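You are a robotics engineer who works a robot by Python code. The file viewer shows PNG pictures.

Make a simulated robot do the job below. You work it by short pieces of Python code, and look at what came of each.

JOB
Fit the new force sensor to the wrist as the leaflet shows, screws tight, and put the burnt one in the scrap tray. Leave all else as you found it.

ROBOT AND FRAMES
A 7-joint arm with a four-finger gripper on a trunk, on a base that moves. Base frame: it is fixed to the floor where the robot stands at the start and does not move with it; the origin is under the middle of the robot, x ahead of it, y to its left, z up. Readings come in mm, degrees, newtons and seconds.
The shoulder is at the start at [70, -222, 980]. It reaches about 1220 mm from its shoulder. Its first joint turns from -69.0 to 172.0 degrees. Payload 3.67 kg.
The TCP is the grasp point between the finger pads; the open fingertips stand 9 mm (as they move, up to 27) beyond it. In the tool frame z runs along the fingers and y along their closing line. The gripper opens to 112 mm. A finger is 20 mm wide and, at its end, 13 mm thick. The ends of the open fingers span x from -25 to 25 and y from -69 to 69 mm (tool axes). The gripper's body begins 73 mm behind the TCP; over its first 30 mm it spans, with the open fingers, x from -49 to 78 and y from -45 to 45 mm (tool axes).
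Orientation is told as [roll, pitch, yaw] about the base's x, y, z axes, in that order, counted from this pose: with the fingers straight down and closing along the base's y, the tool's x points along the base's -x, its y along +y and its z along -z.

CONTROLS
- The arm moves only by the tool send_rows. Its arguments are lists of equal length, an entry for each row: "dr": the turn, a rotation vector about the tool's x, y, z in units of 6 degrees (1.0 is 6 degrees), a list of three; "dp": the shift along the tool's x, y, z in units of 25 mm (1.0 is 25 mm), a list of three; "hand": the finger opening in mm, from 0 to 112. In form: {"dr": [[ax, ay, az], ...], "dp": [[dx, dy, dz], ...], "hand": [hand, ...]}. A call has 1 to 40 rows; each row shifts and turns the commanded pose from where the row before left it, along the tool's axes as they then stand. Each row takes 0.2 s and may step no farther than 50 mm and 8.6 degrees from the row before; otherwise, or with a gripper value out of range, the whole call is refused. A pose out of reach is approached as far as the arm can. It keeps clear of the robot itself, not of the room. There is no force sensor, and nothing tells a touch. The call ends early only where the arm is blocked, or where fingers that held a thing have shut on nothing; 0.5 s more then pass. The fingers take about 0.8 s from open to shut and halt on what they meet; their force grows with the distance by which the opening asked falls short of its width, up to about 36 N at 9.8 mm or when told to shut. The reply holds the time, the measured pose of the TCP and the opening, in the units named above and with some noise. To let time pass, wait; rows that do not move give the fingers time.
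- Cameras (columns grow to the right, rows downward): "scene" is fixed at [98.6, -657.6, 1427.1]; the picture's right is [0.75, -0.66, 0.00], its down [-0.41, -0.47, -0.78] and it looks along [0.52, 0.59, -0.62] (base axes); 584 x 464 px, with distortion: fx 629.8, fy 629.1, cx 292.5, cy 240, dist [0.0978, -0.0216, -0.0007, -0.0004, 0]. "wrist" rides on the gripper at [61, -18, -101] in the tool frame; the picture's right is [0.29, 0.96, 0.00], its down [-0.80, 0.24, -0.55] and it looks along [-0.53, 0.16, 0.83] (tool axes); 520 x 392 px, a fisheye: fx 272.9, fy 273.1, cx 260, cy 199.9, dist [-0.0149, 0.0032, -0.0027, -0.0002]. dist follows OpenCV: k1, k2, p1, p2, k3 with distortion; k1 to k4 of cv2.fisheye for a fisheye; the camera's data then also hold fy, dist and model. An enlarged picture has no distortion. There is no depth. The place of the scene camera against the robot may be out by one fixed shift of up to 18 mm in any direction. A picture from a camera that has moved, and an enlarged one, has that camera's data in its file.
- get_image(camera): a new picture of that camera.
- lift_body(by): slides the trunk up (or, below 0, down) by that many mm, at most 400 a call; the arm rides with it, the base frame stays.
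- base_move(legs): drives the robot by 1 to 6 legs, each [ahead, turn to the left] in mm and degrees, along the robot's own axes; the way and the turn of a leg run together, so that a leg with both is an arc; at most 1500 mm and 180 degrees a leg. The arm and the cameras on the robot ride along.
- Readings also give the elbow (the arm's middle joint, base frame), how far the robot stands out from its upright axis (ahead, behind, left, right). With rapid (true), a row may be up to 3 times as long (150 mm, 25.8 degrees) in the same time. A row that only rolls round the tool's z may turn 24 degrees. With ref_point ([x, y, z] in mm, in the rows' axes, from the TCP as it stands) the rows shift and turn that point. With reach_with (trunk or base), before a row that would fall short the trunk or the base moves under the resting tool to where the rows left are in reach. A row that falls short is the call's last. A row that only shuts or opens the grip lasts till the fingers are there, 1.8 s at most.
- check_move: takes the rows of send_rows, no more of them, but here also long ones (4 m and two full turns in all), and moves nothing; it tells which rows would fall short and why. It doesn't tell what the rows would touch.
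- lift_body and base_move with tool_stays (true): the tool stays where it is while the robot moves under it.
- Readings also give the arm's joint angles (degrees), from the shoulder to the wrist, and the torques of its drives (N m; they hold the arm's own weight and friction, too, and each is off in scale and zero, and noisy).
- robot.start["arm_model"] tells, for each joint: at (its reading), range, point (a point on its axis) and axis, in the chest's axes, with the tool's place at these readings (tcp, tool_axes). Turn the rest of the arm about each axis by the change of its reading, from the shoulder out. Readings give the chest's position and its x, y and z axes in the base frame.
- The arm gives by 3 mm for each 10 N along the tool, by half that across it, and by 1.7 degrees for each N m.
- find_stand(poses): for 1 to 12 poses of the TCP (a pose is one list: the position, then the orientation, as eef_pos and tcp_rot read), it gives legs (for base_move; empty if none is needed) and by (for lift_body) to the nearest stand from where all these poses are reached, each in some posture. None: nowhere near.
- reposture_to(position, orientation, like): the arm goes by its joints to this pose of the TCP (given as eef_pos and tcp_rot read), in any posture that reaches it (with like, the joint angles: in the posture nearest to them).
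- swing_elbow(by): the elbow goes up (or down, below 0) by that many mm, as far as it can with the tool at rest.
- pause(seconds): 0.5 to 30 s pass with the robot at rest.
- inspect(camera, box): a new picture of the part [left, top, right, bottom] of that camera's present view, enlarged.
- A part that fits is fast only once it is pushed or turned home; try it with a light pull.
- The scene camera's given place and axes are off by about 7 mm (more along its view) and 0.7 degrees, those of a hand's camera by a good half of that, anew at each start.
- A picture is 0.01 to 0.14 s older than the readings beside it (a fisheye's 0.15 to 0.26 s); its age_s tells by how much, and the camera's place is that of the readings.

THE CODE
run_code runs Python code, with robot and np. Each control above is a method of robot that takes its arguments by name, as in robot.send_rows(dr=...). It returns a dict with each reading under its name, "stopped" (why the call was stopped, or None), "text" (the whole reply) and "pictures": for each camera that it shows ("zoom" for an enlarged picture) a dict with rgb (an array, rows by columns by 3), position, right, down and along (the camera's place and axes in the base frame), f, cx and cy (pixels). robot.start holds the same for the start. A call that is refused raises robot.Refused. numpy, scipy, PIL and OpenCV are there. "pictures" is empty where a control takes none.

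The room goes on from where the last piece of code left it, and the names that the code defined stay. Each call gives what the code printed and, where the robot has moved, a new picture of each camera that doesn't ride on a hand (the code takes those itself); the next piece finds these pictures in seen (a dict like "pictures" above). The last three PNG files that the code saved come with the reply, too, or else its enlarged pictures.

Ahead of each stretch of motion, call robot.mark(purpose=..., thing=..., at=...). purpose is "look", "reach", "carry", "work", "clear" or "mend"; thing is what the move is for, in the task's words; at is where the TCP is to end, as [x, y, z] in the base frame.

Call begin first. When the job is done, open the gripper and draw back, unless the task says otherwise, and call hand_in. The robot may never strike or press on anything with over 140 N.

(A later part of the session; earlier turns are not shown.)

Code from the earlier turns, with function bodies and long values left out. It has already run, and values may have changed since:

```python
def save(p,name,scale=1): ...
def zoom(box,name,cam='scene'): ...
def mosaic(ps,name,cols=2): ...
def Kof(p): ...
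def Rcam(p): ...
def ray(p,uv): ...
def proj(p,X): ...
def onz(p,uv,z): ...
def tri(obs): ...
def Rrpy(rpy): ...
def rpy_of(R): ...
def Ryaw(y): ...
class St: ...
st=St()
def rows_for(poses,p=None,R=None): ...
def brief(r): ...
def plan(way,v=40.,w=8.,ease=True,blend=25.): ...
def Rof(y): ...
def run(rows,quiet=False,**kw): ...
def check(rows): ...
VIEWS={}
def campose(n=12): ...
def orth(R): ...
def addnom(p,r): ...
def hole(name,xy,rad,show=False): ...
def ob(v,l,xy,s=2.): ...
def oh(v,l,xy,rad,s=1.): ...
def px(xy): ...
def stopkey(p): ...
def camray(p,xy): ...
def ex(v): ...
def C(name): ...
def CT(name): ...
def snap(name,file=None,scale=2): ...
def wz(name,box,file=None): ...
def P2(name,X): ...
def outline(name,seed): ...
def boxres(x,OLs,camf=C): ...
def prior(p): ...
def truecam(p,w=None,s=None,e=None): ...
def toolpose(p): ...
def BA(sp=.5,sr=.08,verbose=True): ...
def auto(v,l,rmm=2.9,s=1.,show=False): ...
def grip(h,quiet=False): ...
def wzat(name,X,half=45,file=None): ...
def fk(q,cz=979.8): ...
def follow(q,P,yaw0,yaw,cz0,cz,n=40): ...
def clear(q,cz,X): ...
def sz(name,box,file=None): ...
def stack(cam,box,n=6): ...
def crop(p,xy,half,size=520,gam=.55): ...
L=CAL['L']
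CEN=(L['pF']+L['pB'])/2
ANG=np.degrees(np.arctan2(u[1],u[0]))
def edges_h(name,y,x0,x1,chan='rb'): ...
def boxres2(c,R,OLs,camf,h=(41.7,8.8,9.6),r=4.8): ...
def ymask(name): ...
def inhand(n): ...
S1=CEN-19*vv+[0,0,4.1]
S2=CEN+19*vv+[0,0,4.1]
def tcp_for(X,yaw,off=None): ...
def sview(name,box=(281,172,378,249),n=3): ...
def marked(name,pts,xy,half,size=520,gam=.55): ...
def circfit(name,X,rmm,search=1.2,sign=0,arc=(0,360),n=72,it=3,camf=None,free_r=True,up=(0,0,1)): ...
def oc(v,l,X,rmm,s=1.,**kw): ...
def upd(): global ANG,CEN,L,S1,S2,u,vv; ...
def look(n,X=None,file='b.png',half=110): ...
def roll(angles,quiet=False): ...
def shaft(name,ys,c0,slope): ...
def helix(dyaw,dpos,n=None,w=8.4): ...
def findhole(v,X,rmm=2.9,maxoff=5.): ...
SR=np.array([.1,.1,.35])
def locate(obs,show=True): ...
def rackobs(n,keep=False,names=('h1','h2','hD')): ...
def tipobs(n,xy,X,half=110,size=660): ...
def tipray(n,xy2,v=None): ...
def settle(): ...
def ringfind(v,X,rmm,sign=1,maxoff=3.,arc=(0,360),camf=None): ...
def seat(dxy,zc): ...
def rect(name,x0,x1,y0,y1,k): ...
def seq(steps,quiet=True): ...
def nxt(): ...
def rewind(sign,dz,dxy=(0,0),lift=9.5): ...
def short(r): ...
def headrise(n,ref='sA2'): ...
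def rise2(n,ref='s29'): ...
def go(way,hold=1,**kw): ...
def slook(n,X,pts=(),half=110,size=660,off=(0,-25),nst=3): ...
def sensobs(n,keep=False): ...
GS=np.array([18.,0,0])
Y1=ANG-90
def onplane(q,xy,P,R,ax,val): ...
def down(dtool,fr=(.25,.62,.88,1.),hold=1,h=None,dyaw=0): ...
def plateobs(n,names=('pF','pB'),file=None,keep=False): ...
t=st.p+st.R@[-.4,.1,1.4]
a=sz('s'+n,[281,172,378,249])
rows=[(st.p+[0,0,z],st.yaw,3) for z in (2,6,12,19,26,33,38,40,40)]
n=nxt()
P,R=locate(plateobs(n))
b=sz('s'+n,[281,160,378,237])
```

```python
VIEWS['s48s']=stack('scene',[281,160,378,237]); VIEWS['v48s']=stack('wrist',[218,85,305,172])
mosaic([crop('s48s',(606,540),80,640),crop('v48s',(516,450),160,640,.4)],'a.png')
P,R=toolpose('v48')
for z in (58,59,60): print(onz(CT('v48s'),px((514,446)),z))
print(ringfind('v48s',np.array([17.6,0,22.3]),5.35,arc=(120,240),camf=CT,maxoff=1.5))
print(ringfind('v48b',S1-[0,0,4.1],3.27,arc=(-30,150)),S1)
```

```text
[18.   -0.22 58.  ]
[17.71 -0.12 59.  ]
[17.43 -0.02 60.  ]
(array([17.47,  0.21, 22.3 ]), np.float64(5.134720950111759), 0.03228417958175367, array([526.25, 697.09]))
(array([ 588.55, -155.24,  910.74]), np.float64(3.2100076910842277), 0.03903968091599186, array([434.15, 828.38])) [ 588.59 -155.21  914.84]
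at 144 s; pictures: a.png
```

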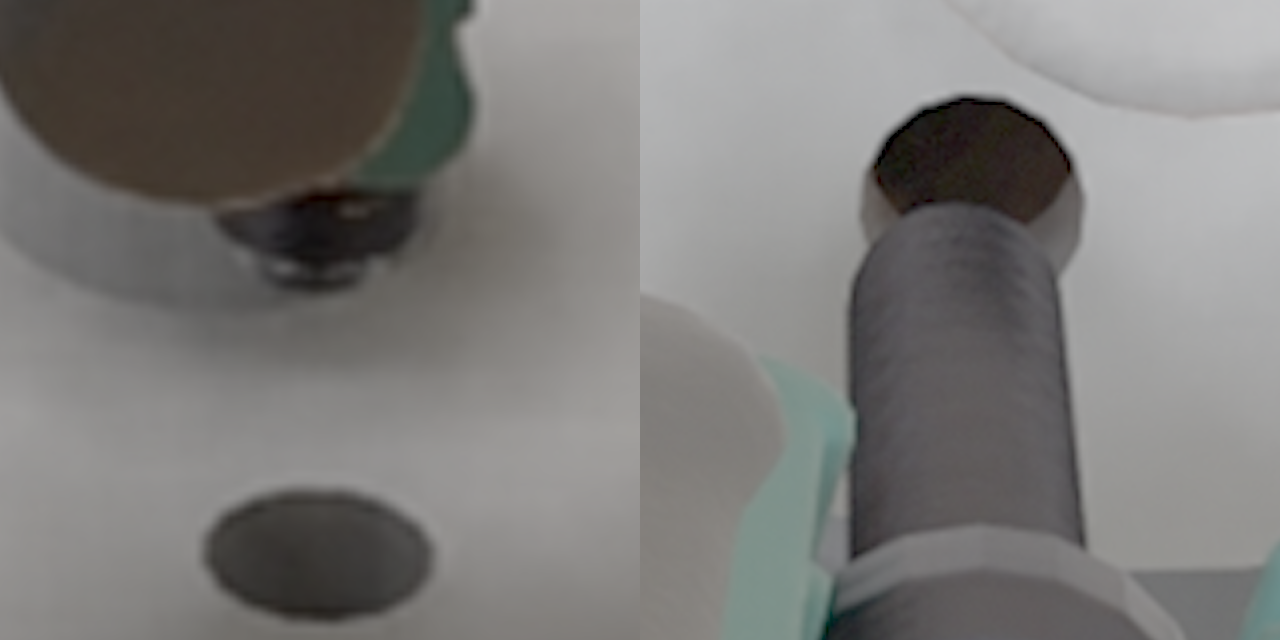

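```python
SCR=np.array([17.8,-.1,60.4]); t=tcp_for(L['h1']+[-.7,0,4],Y1,SCR)
robot.mark(purpose='carry',thing='first screw',at=(t-[0,0,27]).tolist())
go([(st.p+[0,0,38],None,None),(t+[0,0,45],None,None),(t,None,None)],v=34,blend=20)
def hover_rack(l):
    n=nxt(); snap('v'+n); VIEWS['v'+n+'s']=stack('wrist',[218,85,305,172],4); obs=sensobs(n)
    return n,obs
n,obs=hover_rack('h1'); P,R=locate(obs) if obs else toolpose('v'+n); print(n,P+R@SCR-L['h1'],P-st.p); save(VIEWS['v'+n],'a.png',2)
mosaic([slook(n,L['h1'],[P+R@SCR]),marked('v'+n+'s',[(L['h1'],(0,255,0))],(516,450),165,660,.4)],'b.png')
```

```text
t 146.7 pos [603.5, 153.2, 889.4] rot [-0.1, -0.1, -123.9] gap 10.6 stop None 
  q [128.4, -6.6, 40.4, 106.7, 132.1, 37.6, 17.1] tq [38.37, 9.81, 8.11, -9.64, 0.05, -0.54, 0.18] elbow [491.2, -140.0, 1475.4] chest [0.3, 0.1, 1180.3]
  cmd [602.76 153.03 891.44] -123.73
locate [ 0.77 -0.67  1.56 -0.01 -0.09 -0.05] cost 5.3 n 4
49 [0.61 0.44 3.75] [ 1.37  0.51 -0.22]
at 147 s; pictures: scene, a.png, b.png
```

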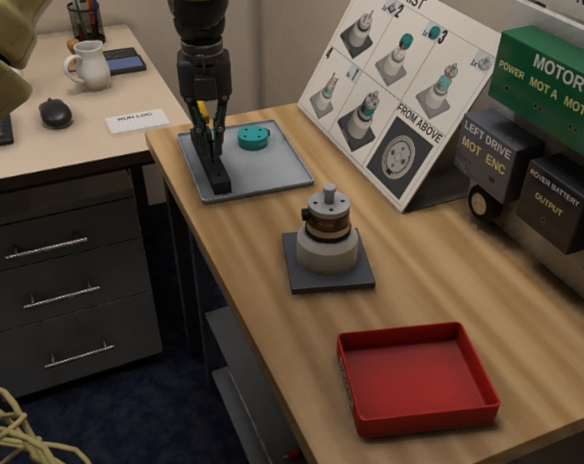

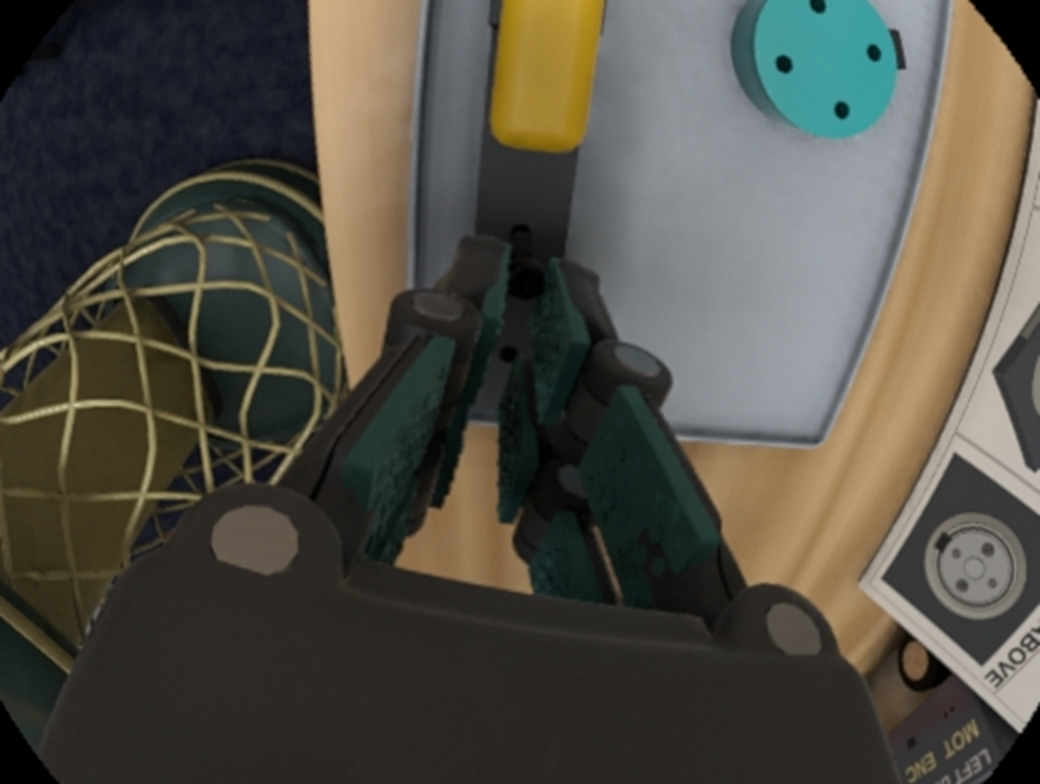

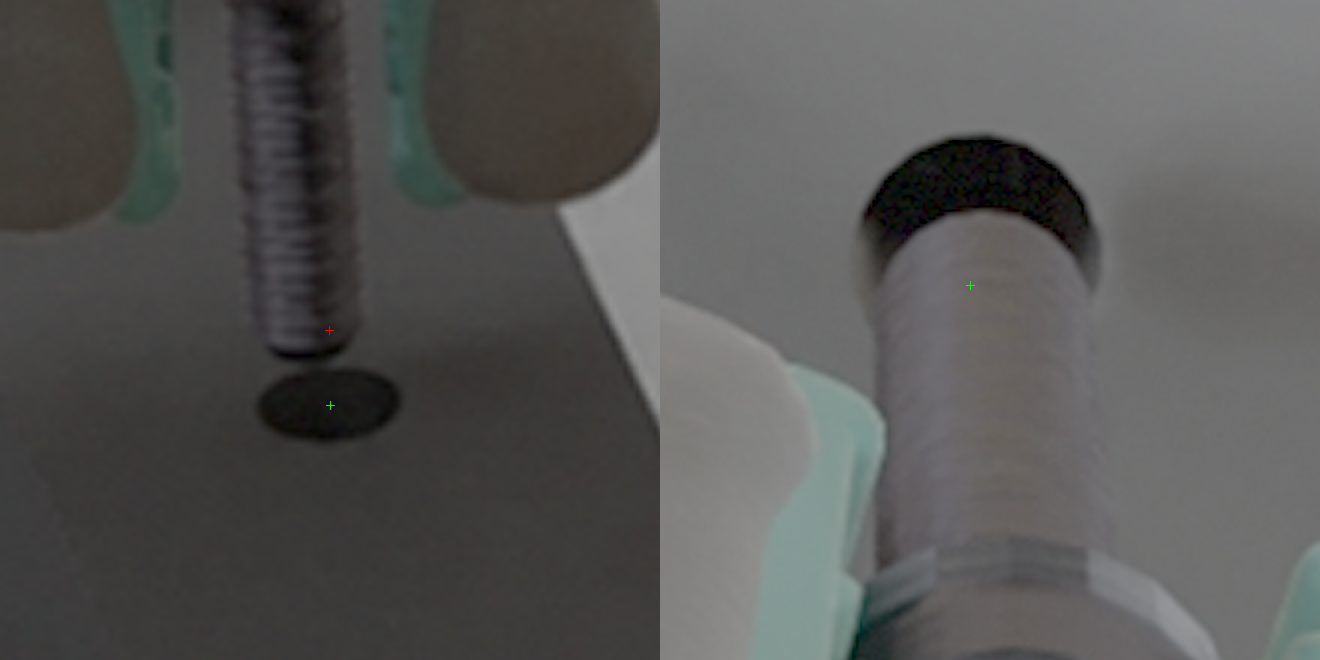

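```python
settle()
n,obs=hover_rack('h1')
c=ringfind('v'+n+'s',L['h1'],3.25,arc=(-20,130)); print(c); obs.append(('v'+n+'s',L['h1'],c[3],.08))
P,R=locate(obs); print(n,P+R@SCR-L['h1'],P-st.p)
mosaic([slook(n,L['h1'],[P+R@SCR]),marked('v'+n+'s',[(L['h1'],(0,255,0))],(516,450),165,660,.4)],'b.png')
```

```text
rest [603.4, 152.7, 889.6] [-0.2, -0.1, -123.9] 10.6
(array([613.  , 168.23, 827.04]), np.float64(3.5168439243230756), 0.022894465631756677, array([518.34, 428.94]))
locate [ 0.29 -0.29  0.24 -0.01 -0.02  0.14] cost 0.4 n 5
50 [-0.12  0.39  2.66] [ 0.82  0.4  -1.3 ]
at 147 s; pictures: scene, b.png
```

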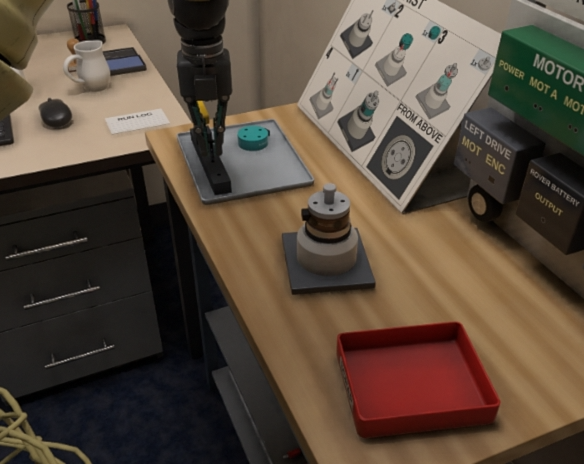

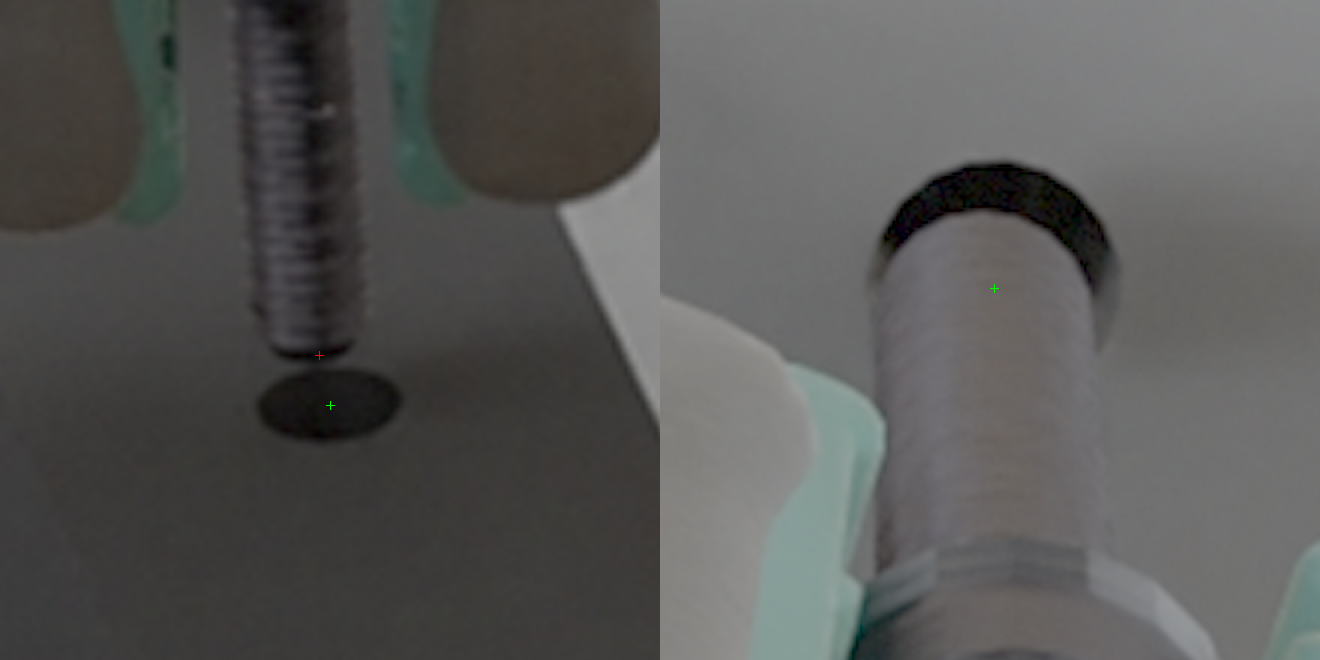

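```python
def insert(dxy,zs,hold=0): 
    rows=[(st.p+[dxy[0],dxy[1],-z],st.yaw,st.hand) for z in zs]; return run(rows+[rows[-1]]*hold)
insert((.15,-.55),(1,3,6,11,17,23,26.5))
n=nxt(); snap('v'+n); VIEWS['v'+n+'s']=stack('wrist',[218,85,305,172],3)
mosaic([slook(n,L['h1'],half=200),marked('v'+n+'s',[(L['h1'],(0,255,0))],(516,620),260,660,.4)],'b.png')
```

```text
t 148.9 pos [603.5, 153.2, 863.9] rot [-0.2, -0.2, -123.9] gap 10.6 stop None 
  q [127.0, -8.3, 38.5, 106.3, 132.0, 35.1, 17.2] tq [37.64, 8.91, 7.81, -10.53, 0.0, -0.64, 0.17] elbow [494.0, -123.8, 1462.3] chest [0.4, -0.3, 1180.3]
  cmd [602.91 152.48 864.94] -123.73
at 149 s; pictures: scene, b.png
```

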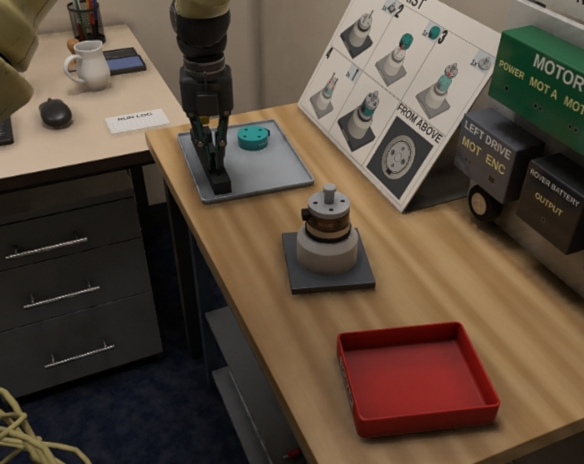

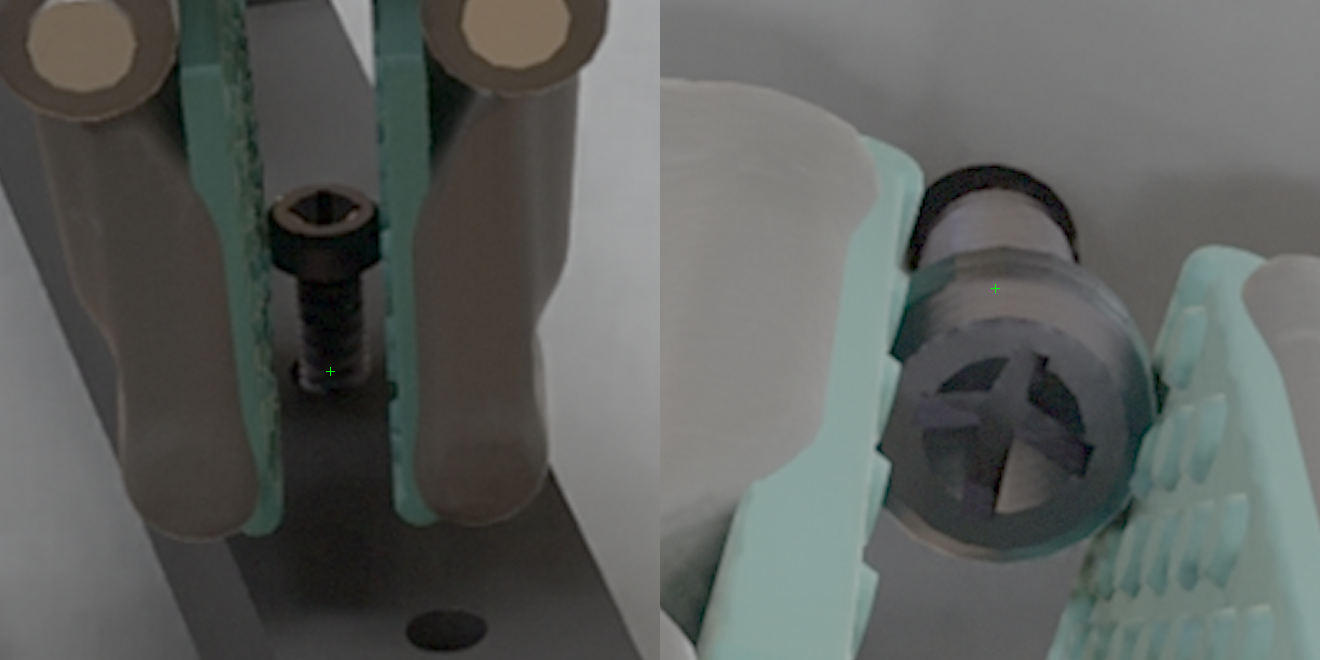

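```python
RK1=(st.p.copy(),st.yaw)
robot.mark(purpose='clear',thing='first screw',at=(st.p+[0,0,40]).tolist())
grip(28,True); n=nxt(); a=slook(n,L['h1'],half=200)
Y2=50.; t1=tcp_for(np.r_[S2[:2]-[.6,0],970],Y2,GS)
robot.mark(purpose='reach',thing='second screw',at=[float(t1[0]),float(t1[1]),941.])
go([(st.p+[0,0,55],None,None),(t1+[0,60,22],Y2-25,None),(t1+[0,0,14],Y2,None),(t1,Y2,None)],v=34,w=8.5,blend=22,hold=3)
n=nxt(); snap('v'+n); P,R=locate(plateobs(n,file='a.png',keep=True)); c=ringfind('v'+n+'b',S2+[0,0,3.7],5.35); print(n,c[0]-S2,R.T@(c[0]-[0,0,1]-P),R.T@(S2+[-.4,0,2.7]-P),'plate z',(R.T@(CEN-P))[2],P-st.p)
mosaic([a],'b.png',1)
```

```text
t 155.3 pos [621.4, -112.3, 969.9] rot [0.1, 0.2, 49.8] gap 28.1 stop None 
  q [120.5, 38.0, 54.9, 120.1, 104.5, 66.1, -158.3] tq [36.6, -7.88, 15.62, -5.78, 0.13, -0.48, 0.18] elbow [447.5, -518.7, 1380.1] chest [-0.2, -0.2, 1180.2]
  cmd [ 620.69 -109.84  970.  ] 50.0
locate [-0.26  2.    0.36  0.02  0.01  0.48] cost 5.1 n 2
53 [-0.23 -0.2   3.7 ] [18.27  0.21 53.25] [18.22  0.46 53.25] plate z 60.10650719083158 [0.79 0.02 0.74]
at 155 s; pictures: scene, a.png, b.png
```

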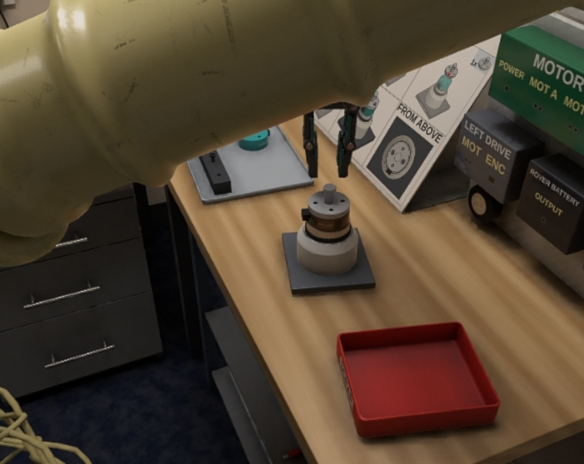

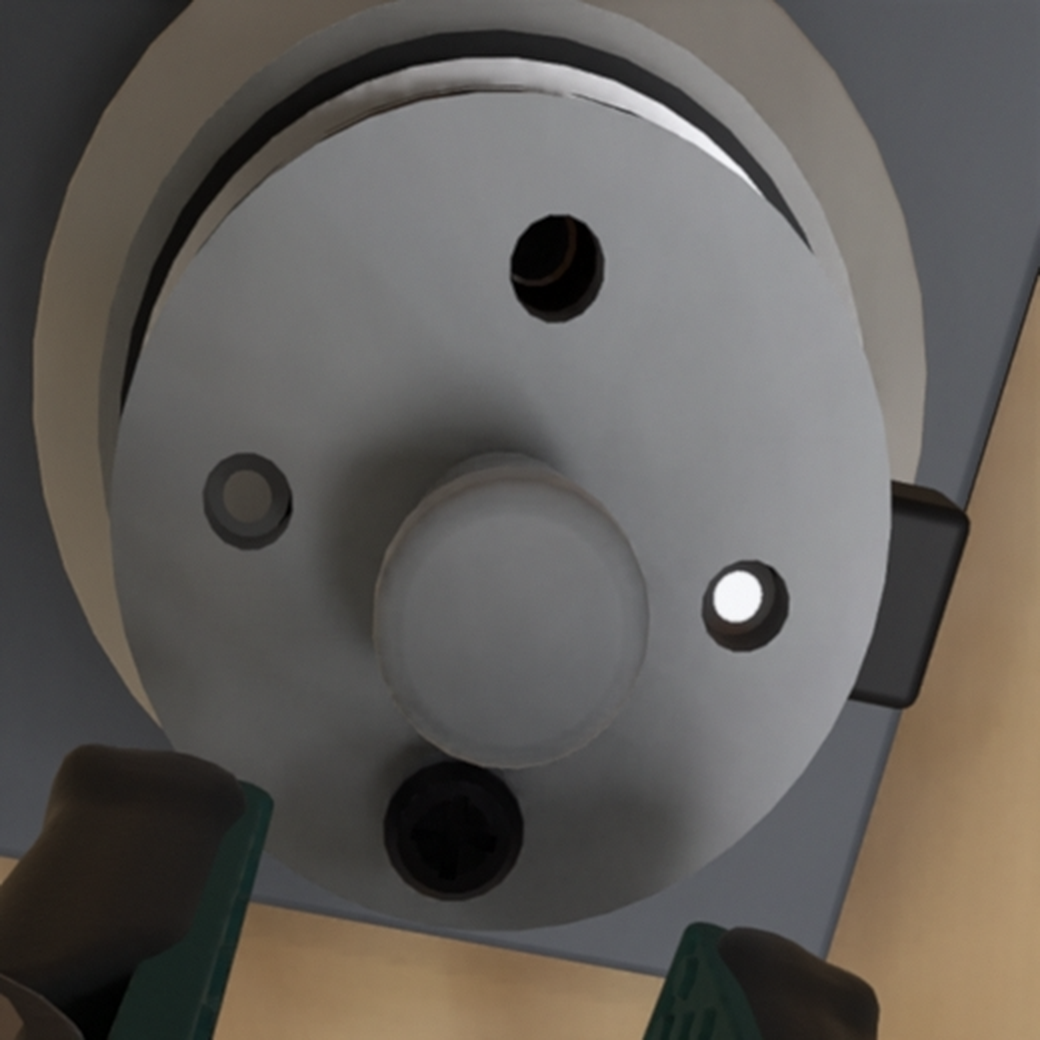

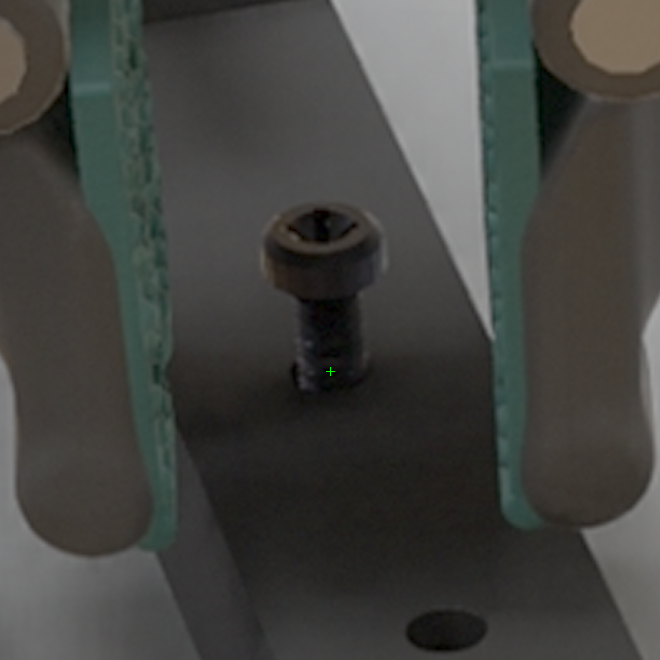

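```python
down([.1,.25,29.8],hold=2)
n=nxt(); snap('v'+n); P,R=locate(plateobs(n,keep=True)); h=R.T@(S2+[-.3,-.1,2.7]-P); print(n,h,'plate z',(R.T@(CEN-P))[2],P-st.p)
assert abs(h[0]-18)<1.8 and abs(h[1])<1.5 and abs(h[2]-23.3)<1.6
t=st.p+st.R@[0,h[1],h[2]-23.4]
run([(t,st.yaw,20),(t,st.yaw,3)]); G2=(st.p.copy(),st.yaw)
assert 7<st.last['finger_gap']<12
robot.mark(purpose='carry',thing='second screw',at=(st.p+[0,0,40]).tolist())
rows=[(st.p+[0,0,z],st.yaw,3) for z in (2,6,12,19,26,33,38,40,40)]; run(rows)
n=nxt(); snap('v'+n); P,R=locate(plateobs(n)); VIEWS['v'+n+'s']=stack('wrist',[218,85,305,172],4); print(n,R.T@(S2-P))
mosaic([slook(n,CEN,half=300),crop('v'+n+'s',(516,560),275,660,.4)],'b.png')
```

```text
t 156.6 pos [618.4, -111.3, 940.6] rot [0.1, 0.2, 49.8] gap 28.1 stop None 
  q [118.5, 37.5, 53.6, 120.2, 101.9, 64.2, -157.1] tq [37.23, -7.84, 15.6, -5.58, 0.01, -0.48, 0.15] elbow [458.3, -515.1, 1367.3] chest [-0.3, -0.2, 1180.3]
  cmd [ 620.43 -109.75  940.2 ] 50.0
locate [ 0.87  0.67 -0.03  0.01 -0.02  0.41] cost 2.2 n 2
54 [17.34 -0.25 23.75] plate z 30.59824905551165 [-0.07 -0.45  1.05]
t 157.9 pos [620.9, -110.4, 940.1] rot [0.2, 0.2, 49.8] gap 10.8 stop None 
  q [118.5, 37.6, 53.6, 120.2, 101.9, 64.1, -157.2] tq [35.9, -8.23, 15.47, -6.09, 0.16, -0.37, 0.11] elbow [458.3, -514.0, 1366.8] chest [-0.2, -0.2, 1180.3]
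  cmd [ 620.62 -109.91  939.85] 50.0
t 159.9 pos [621.1, -110.6, 979.4] rot [0.2, 0.2, 49.7] gap 10.8 stop None 
  q [121.2, 38.4, 55.3, 120.2, 105.3, 66.7, -158.7] tq [35.79, -9.03, 16.52, -7.24, 0.18, -0.38, 0.13] elbow [442.6, -515.5, 1383.4] chest [-0.1, -0.3, 1180.3]
  cmd [ 620.62 -109.91  979.85] 50.0
locate [-0.26  0.17 -0.31  0.01 -0.    0.53] cost 1.4 n 2
55 [16.78 -0.07 64.71]
at 160 s; pictures: scene, b.png
```

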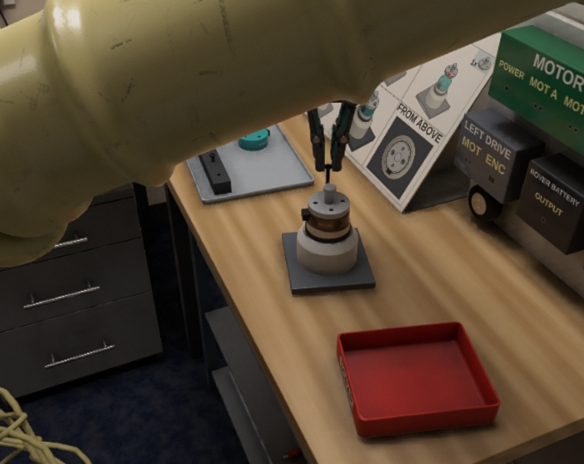

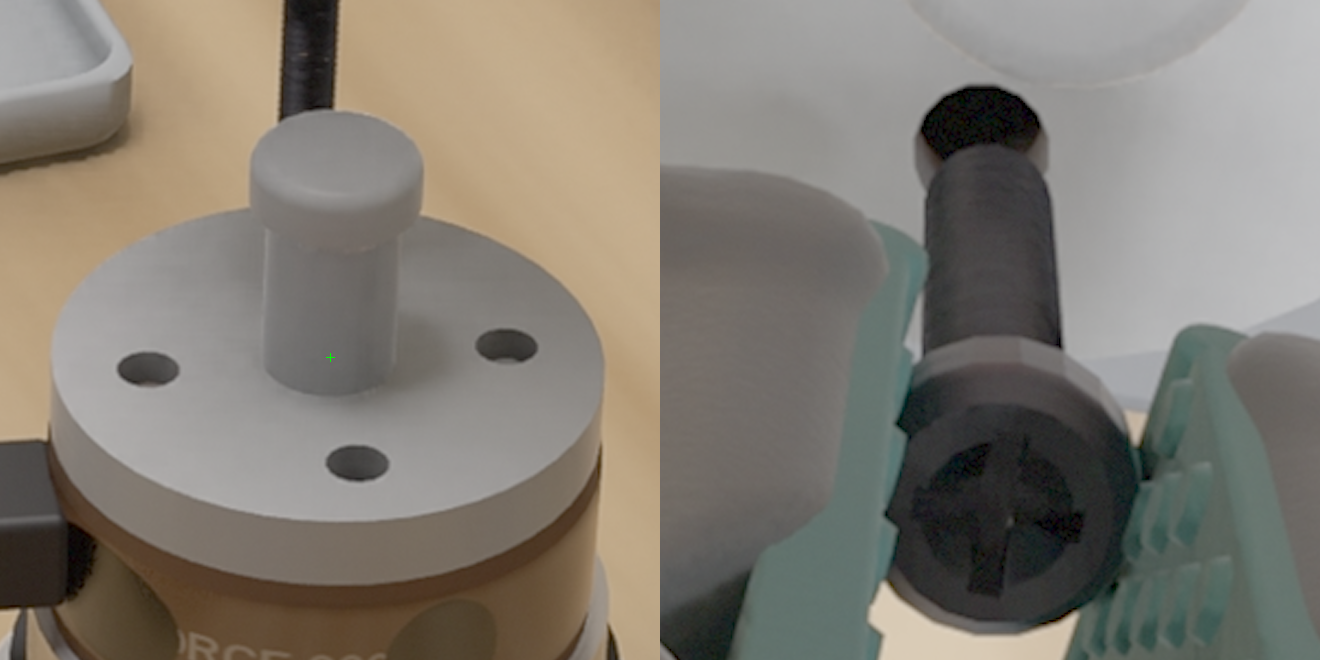

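```python
def scrtip(v,z=58.6,guess=(17.6,0)):
    c=ringfind(v,np.array([guess[0],guess[1],z]),2.95,sign=0,arc=(-110,75),camf=CT,maxoff=1.2); print('tip',c[:3]); return np.r_[c[0][:2],z+1.7]
print(onz(CT('v55s'),px((514,455)),58.6)); scrtip('v55s'); scrtip('v48s'); scrtip('v50s')
SCR=np.r_[onz(CT('v55s'),px((514,455)),58.6)[:2],60.3]
BA(sr=SR,verbose=False); upd()
YR=-15.; t=tcp_for(L['h2']+[-.7,-.3,4],YR,SCR)
robot.mark(purpose='carry',thing='second screw',at=(t-[0,0,29]).tolist())
go([(st.p+[0,0,30],None,None),(t+[0,0,45],YR,None),(t,None,None)],v=34,blend=20,hold=3)
def hover(l):
    n=nxt(); snap('v'+n); VIEWS['v'+n+'s']=stack('wrist',[218,85,305,172],4); a0=st.yaw+180+15
    c=ringfind('v'+n+'s',L[l],3.5,arc=(a0-75,a0+75)); print(c[:3])
    P,R=locate([('v'+n+'s',L[l],c[3],.08)]); print(n,P+R@SCR-L[l],P-st.p)
    mosaic([slook(n,L[l],[P+R@SCR]),marked('v'+n+'s',[(L[l],(0,255,0)),(P+R@(SCR-[0,0,1.7]),(255,0,0))],(516,450),165,660,.4)],'b.png')
    return P+R@SCR-L[l]
d=hover('h2')
```

```text
[17.35 -0.01 58.6 ]
tip (array([17.14,  0.08, 58.6 ]), np.float64(2.939359416962108), 0.022750770962884914)
tip (array([17.83, -0.17, 58.6 ]), np.float64(2.957848292728464), 0.018907036339694594)
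tip (array([17.79, -0.25, 58.6 ]), np.float64(3.026832480942728), 0.02190859520464583)
cost 40.6 n 125 w [ 2.99  1.91 -3.96 -0.13  0.07 -0.31] +- [0.36 0.24 0.71 0.06 0.09 0.1 ] 
s [ -5.81  12.45 -18.32   0.01  -0.44  -0.68] +- [1.78 1.16 2.16 0.09 0.09 0.1 ] g [24.74  4.92 34.68 22.37]
[ 598.78 -139.81  910.23] -34.01546300650879
t 163.0 pos [613.7, 118.9, 890.7] rot [0.0, -0.2, -15.3] gap 10.8 stop None 
  q [116.8, 7.9, 52.7, 108.4, 109.6, 52.7, -80.0] tq [40.62, 1.85, 14.08, -6.84, 0.03, -0.46, 0.24] elbow [540.3, -262.8, 1395.0] chest [-0.2, 0.1, 1180.5]
  cmd [612.31 121.26 890.76] -15.0
(array([597.08, 126.47, 826.46]), np.float64(3.565858688273003), 0.0407355431501395)
locate [-0.74 -0.38 -0.2  -0.01  0.02  0.06] cost 1.0 n 1
56 [-0.05 -3.19  3.42] [ 0.48 -2.77 -0.52]
at 163 s; pictures: scene, b.png
```

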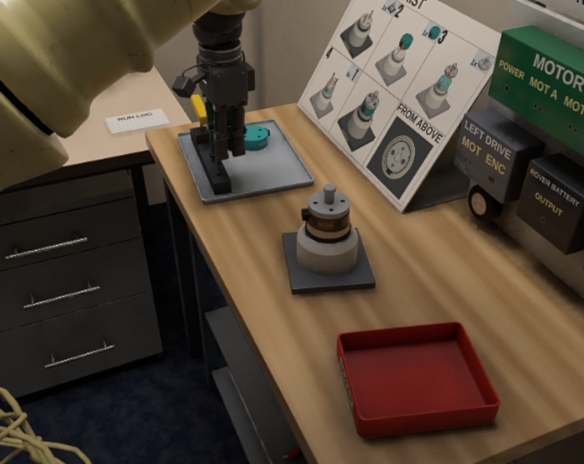

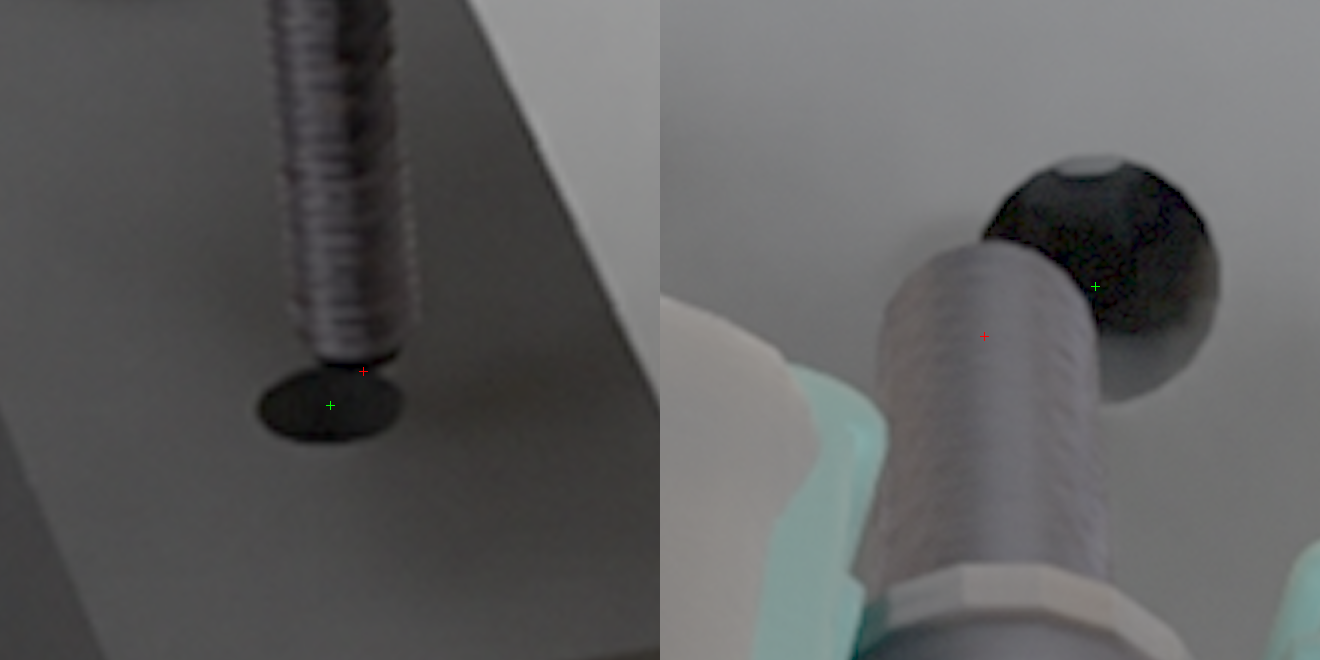

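```python
SCR=scrtip('v56s')
insert((.3,3.1),(2.,),hold=3)
d=hover('h2')
```

```text
tip (array([16.93,  0.19, 58.6 ]), np.float64(3.03856163999548), 0.02821691121670611)
t 163.9 pos [613.3, 122.3, 889.1] rot [0.0, -0.2, -15.3] gap 10.8 stop None 
  q [116.6, 7.6, 52.7, 108.1, 109.6, 52.6, -79.8] tq [41.41, 2.48, 13.91, -6.9, 0.09, -0.48, 0.11] elbow [544.6, -260.9, 1391.1] chest [-0.1, 0.1, 1180.5]
  cmd [612.61 124.36 888.76] -15.0
(array([596.91, 126.17, 826.46]), np.float64(3.492654495932079), 0.018146786738697962)
locate [-0.59 -0.11 -0.16 -0.    0.01  0.02] cost 0.5 n 1
57 [0.07 0.68 2.76] [-0.19 -2.12  0.82]
at 164 s; pictures: scene, b.png
```

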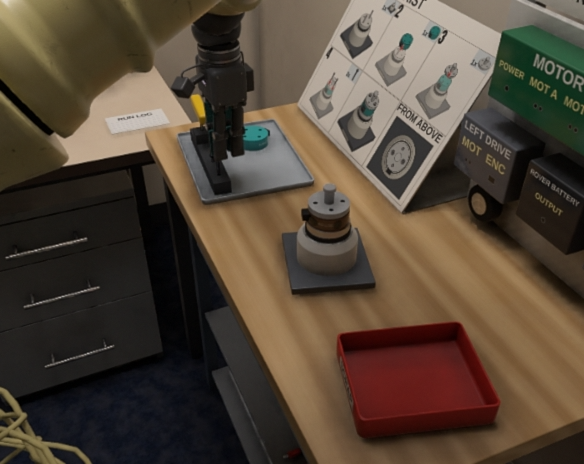

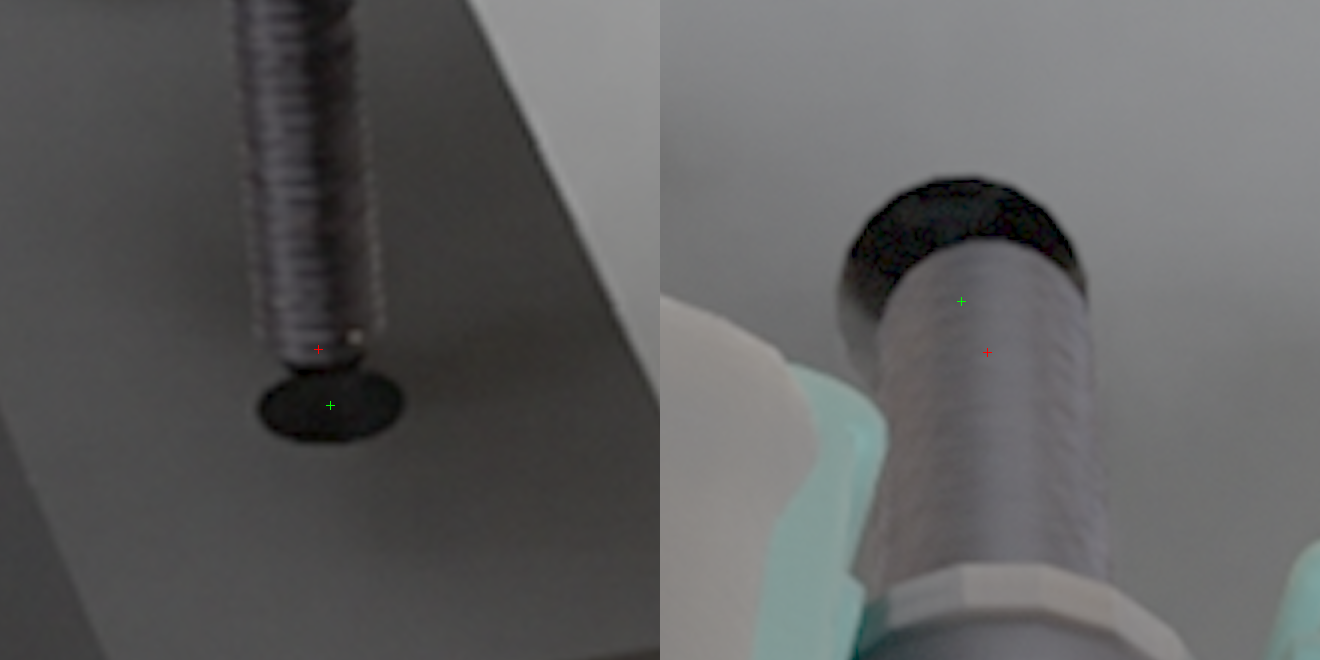

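```python
insert((-.1,-.8),(1,3,6,11,17,23,27.8))
n=nxt(); snap('v'+n); VIEWS['v'+n+'s']=stack('wrist',[218,85,305,172],3)
mosaic([slook(n,L['h2'],half=200),marked('v'+n+'s',[(L['h2'],(0,255,0))],(516,620),260,660,.4)],'b.png')
```

```text
t 165.6 pos [613.1, 122.7, 863.2] rot [0.0, -0.2, -15.3] gap 10.8 stop None 
  q [114.7, 6.7, 51.5, 107.6, 107.7, 51.2, -78.8] tq [38.87, 1.47, 12.31, -6.06, 0.03, -0.52, 0.16] elbow [553.4, -255.6, 1373.9] chest [-0.3, 0.0, 1180.6]
  cmd [612.51 123.56 860.96] -15.0
at 166 s; pictures: scene, b.png
```

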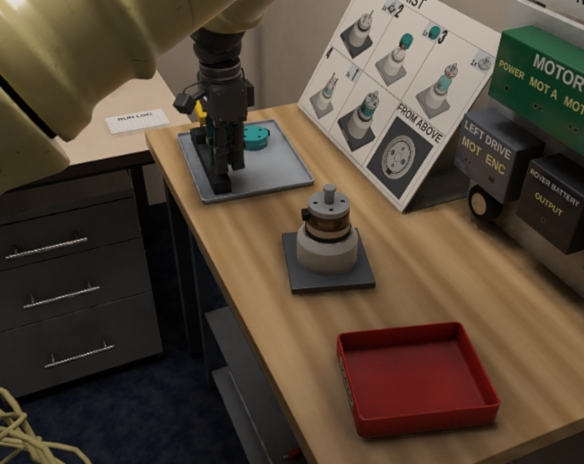

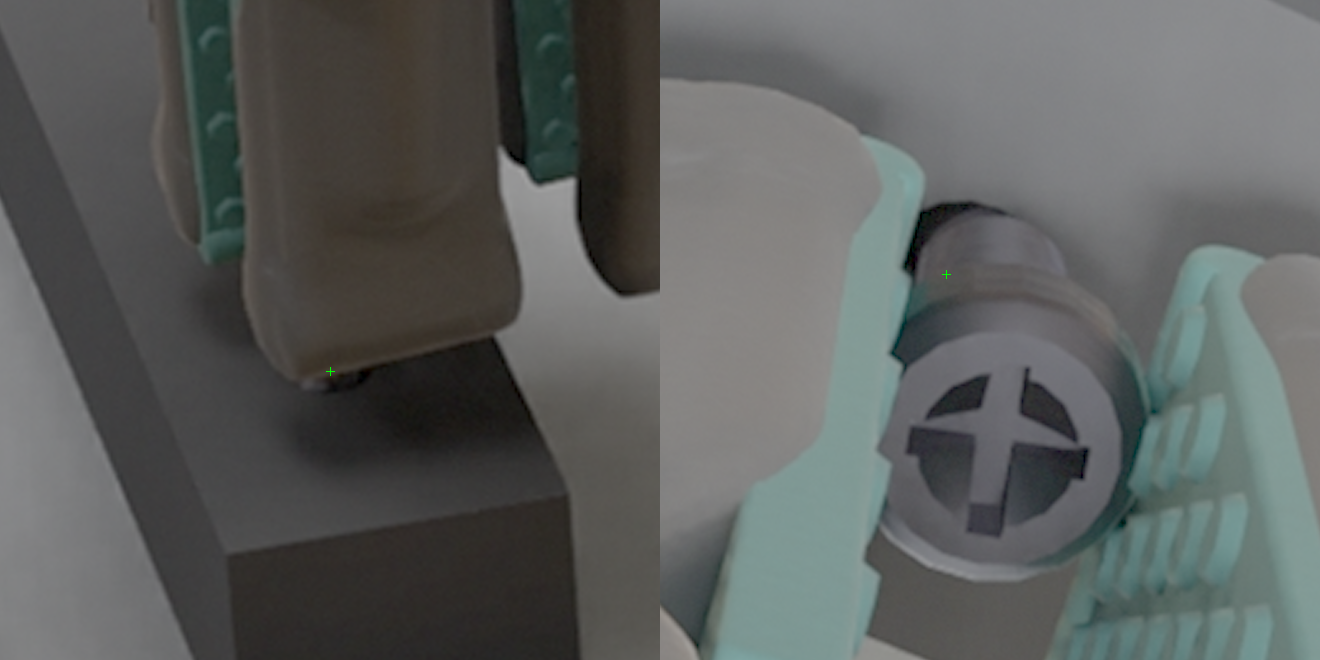

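```python
RK2=(st.p.copy(),st.yaw)
robot.mark(purpose='clear',thing='second screw',at=(st.p+[0,0,40]).tolist())
run([(st.p+[0,-.5,1.5],st.yaw,18),(st.p+[0,-.5,2],st.yaw,28)],True)
YP=ANG; t1=np.r_[CEN[:2]-[.6,0],974]
robot.mark(purpose='reach',thing='adapter plate',at=[float(t1[0]),float(t1[1]),947.])
go([(st.p+[0,0,45],None,28),(t1+[0,80,14],YP,36),(t1+[0,0,12],YP,36),(t1,YP,36)],v=34,w=8.5,blend=22,hold=3)
n=nxt(); snap('v'+n,'b.png'); P,R=locate(plateobs(n,('pF',),file='a.png')); print(n,R.T@(CEN-P),P-st.p)
mosaic([slook(n,(L['h1']+L['h2'])/2,half=250)],'c.png',1)
```

```text
t 169.6 pos [598.1, -141.8, 972.9] rot [-0.1, 0.1, -34.1] gap 34.6 stop None 
  q [131.3, 35.9, 41.9, 124.0, 109.3, 56.9, -77.8] tq [34.1, -11.54, 13.51, -7.72, 0.13, -0.43, 0.24] elbow [413.6, -509.2, 1449.8] chest [0.1, -0.7, 1180.4]
  cmd [ 598.18 -139.81  974.  ] -34.02
locate [-0.47  0.56 -0.16  0.01  0.01 -0.01] cost 0.8 n 1
59 [-0.6   1.91 62.95] [-0.79 -1.17 -0.82]
at 170 s; pictures: scene, b.png, a.png, c.png
```

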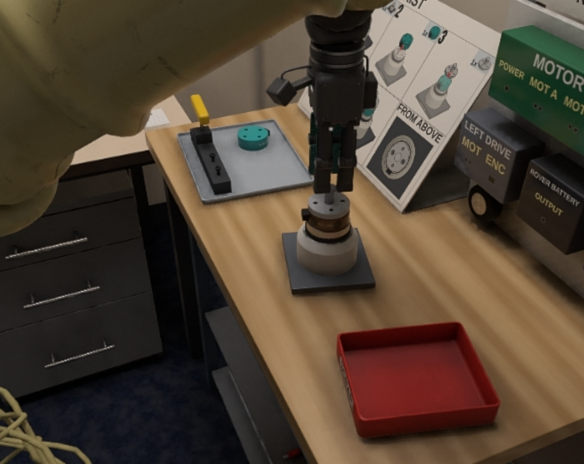

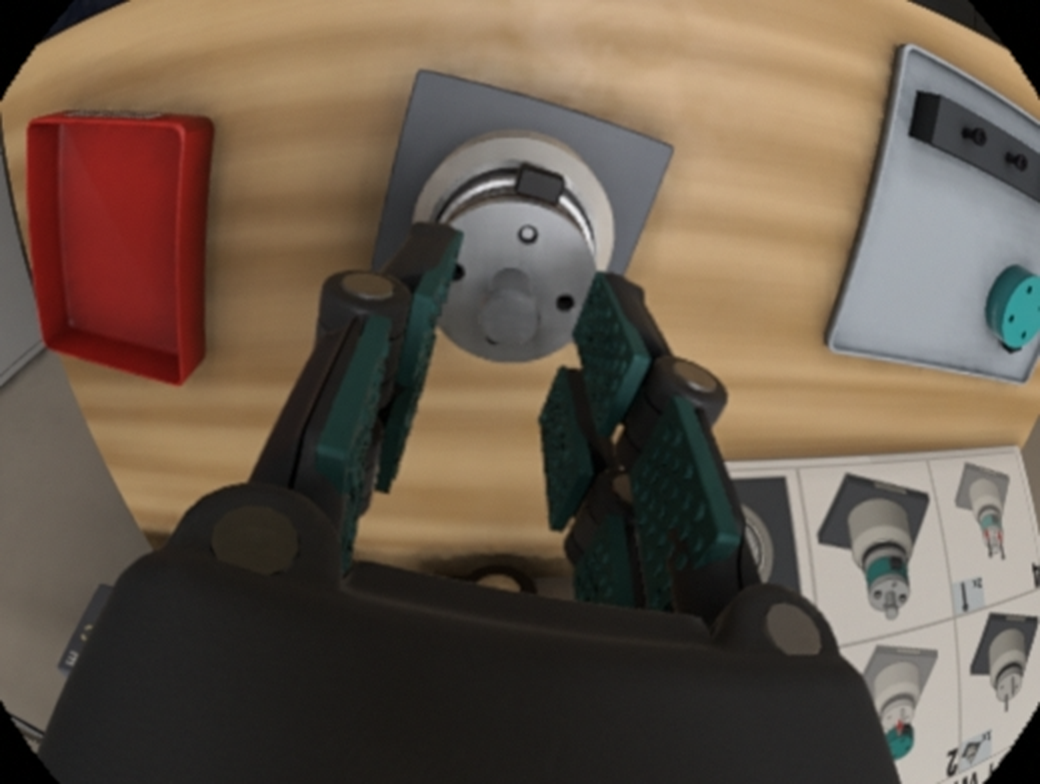

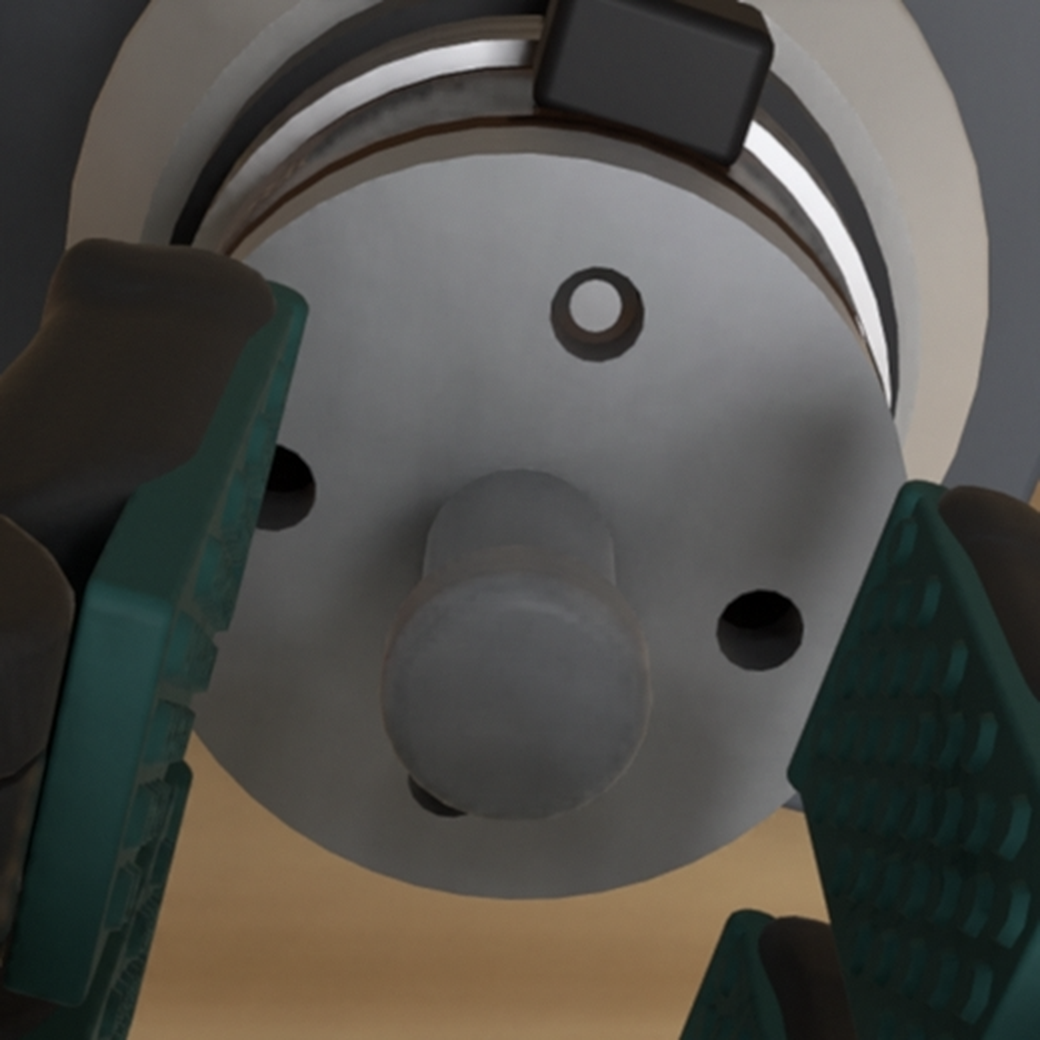

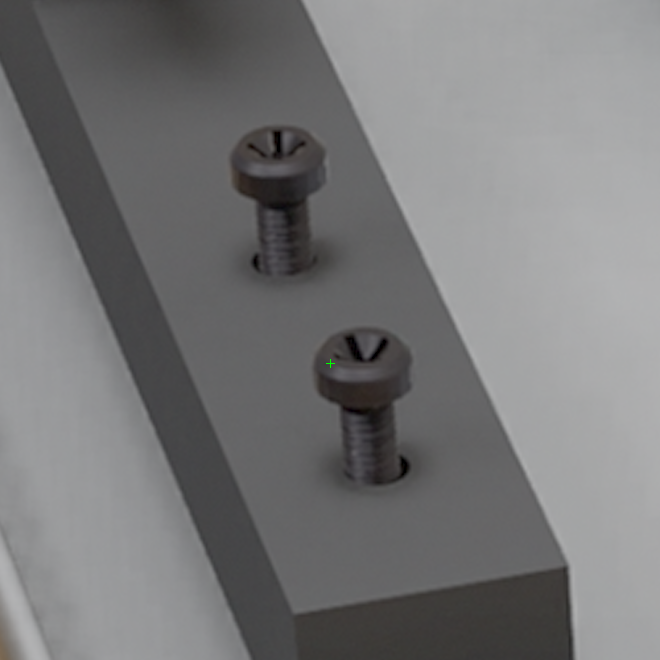

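```python
down([-.6,1.8,26.5],hold=0,h=32)
grip(0); n=nxt(); snap('v'+n); wz('v'+n+'b',[205,75,325,195])
PL0=(st.p.copy(),st.yaw)
robot.mark(purpose='carry',thing='adapter plate',at=[678,115,847])
run([(st.p+[0,0,z],st.yaw,0) for z in (2,6,13,20,24)])
n=nxt(); snap('v'+n); wz('v'+n+'b',[205,75,325,195],'a.png'); sz('s'+n,[281,165,378,242],'b.png'); print(n)
```

```text
t 170.7 pos [600.7, -139.1, 946.6] rot [-0.1, 0.1, -34.1] gap 32.0 stop None 
  q [129.1, 35.0, 41.0, 123.7, 107.0, 54.9, -76.5] tq [34.96, -10.63, 13.2, -6.68, -0.1, -0.51, 0.13] elbow [428.6, -501.3, 1436.6] chest [-0.0, -0.8, 1180.5]
  cmd [ 599.68 -138.65  947.5 ] -34.02
t 171.5 pos [599.5, -140.2, 947.7] rot [-0.2, 0.0, -34.2] gap 14.1 stop None 
  q [129.2, 35.0, 41.0, 123.7, 107.1, 55.0, -76.4] tq [34.34, -12.02, 14.68, -7.49, 0.15, -1.16, 0.12] elbow [428.2, -498.4, 1439.2] chest [-0.0, -0.9, 1180.5]
  cmd [ 599.68 -138.65  947.5 ] -34.02
t 172.8 pos [600.3, -139.3, 973.2] rot [-0.1, 0.1, -34.1] gap 14.1 stop None 
  q [131.0, 35.9, 42.1, 123.7, 109.3, 56.9, -77.9] tq [33.61, -11.22, 13.76, -7.5, 0.18, -0.41, 0.18] elbow [418.5, -506.7, 1447.2] chest [0.1, -0.7, 1180.5]
  cmd [ 599.68 -138.65  971.5 ] -34.02
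61
at 173 s; pictures: scene, a.png, b.png
```

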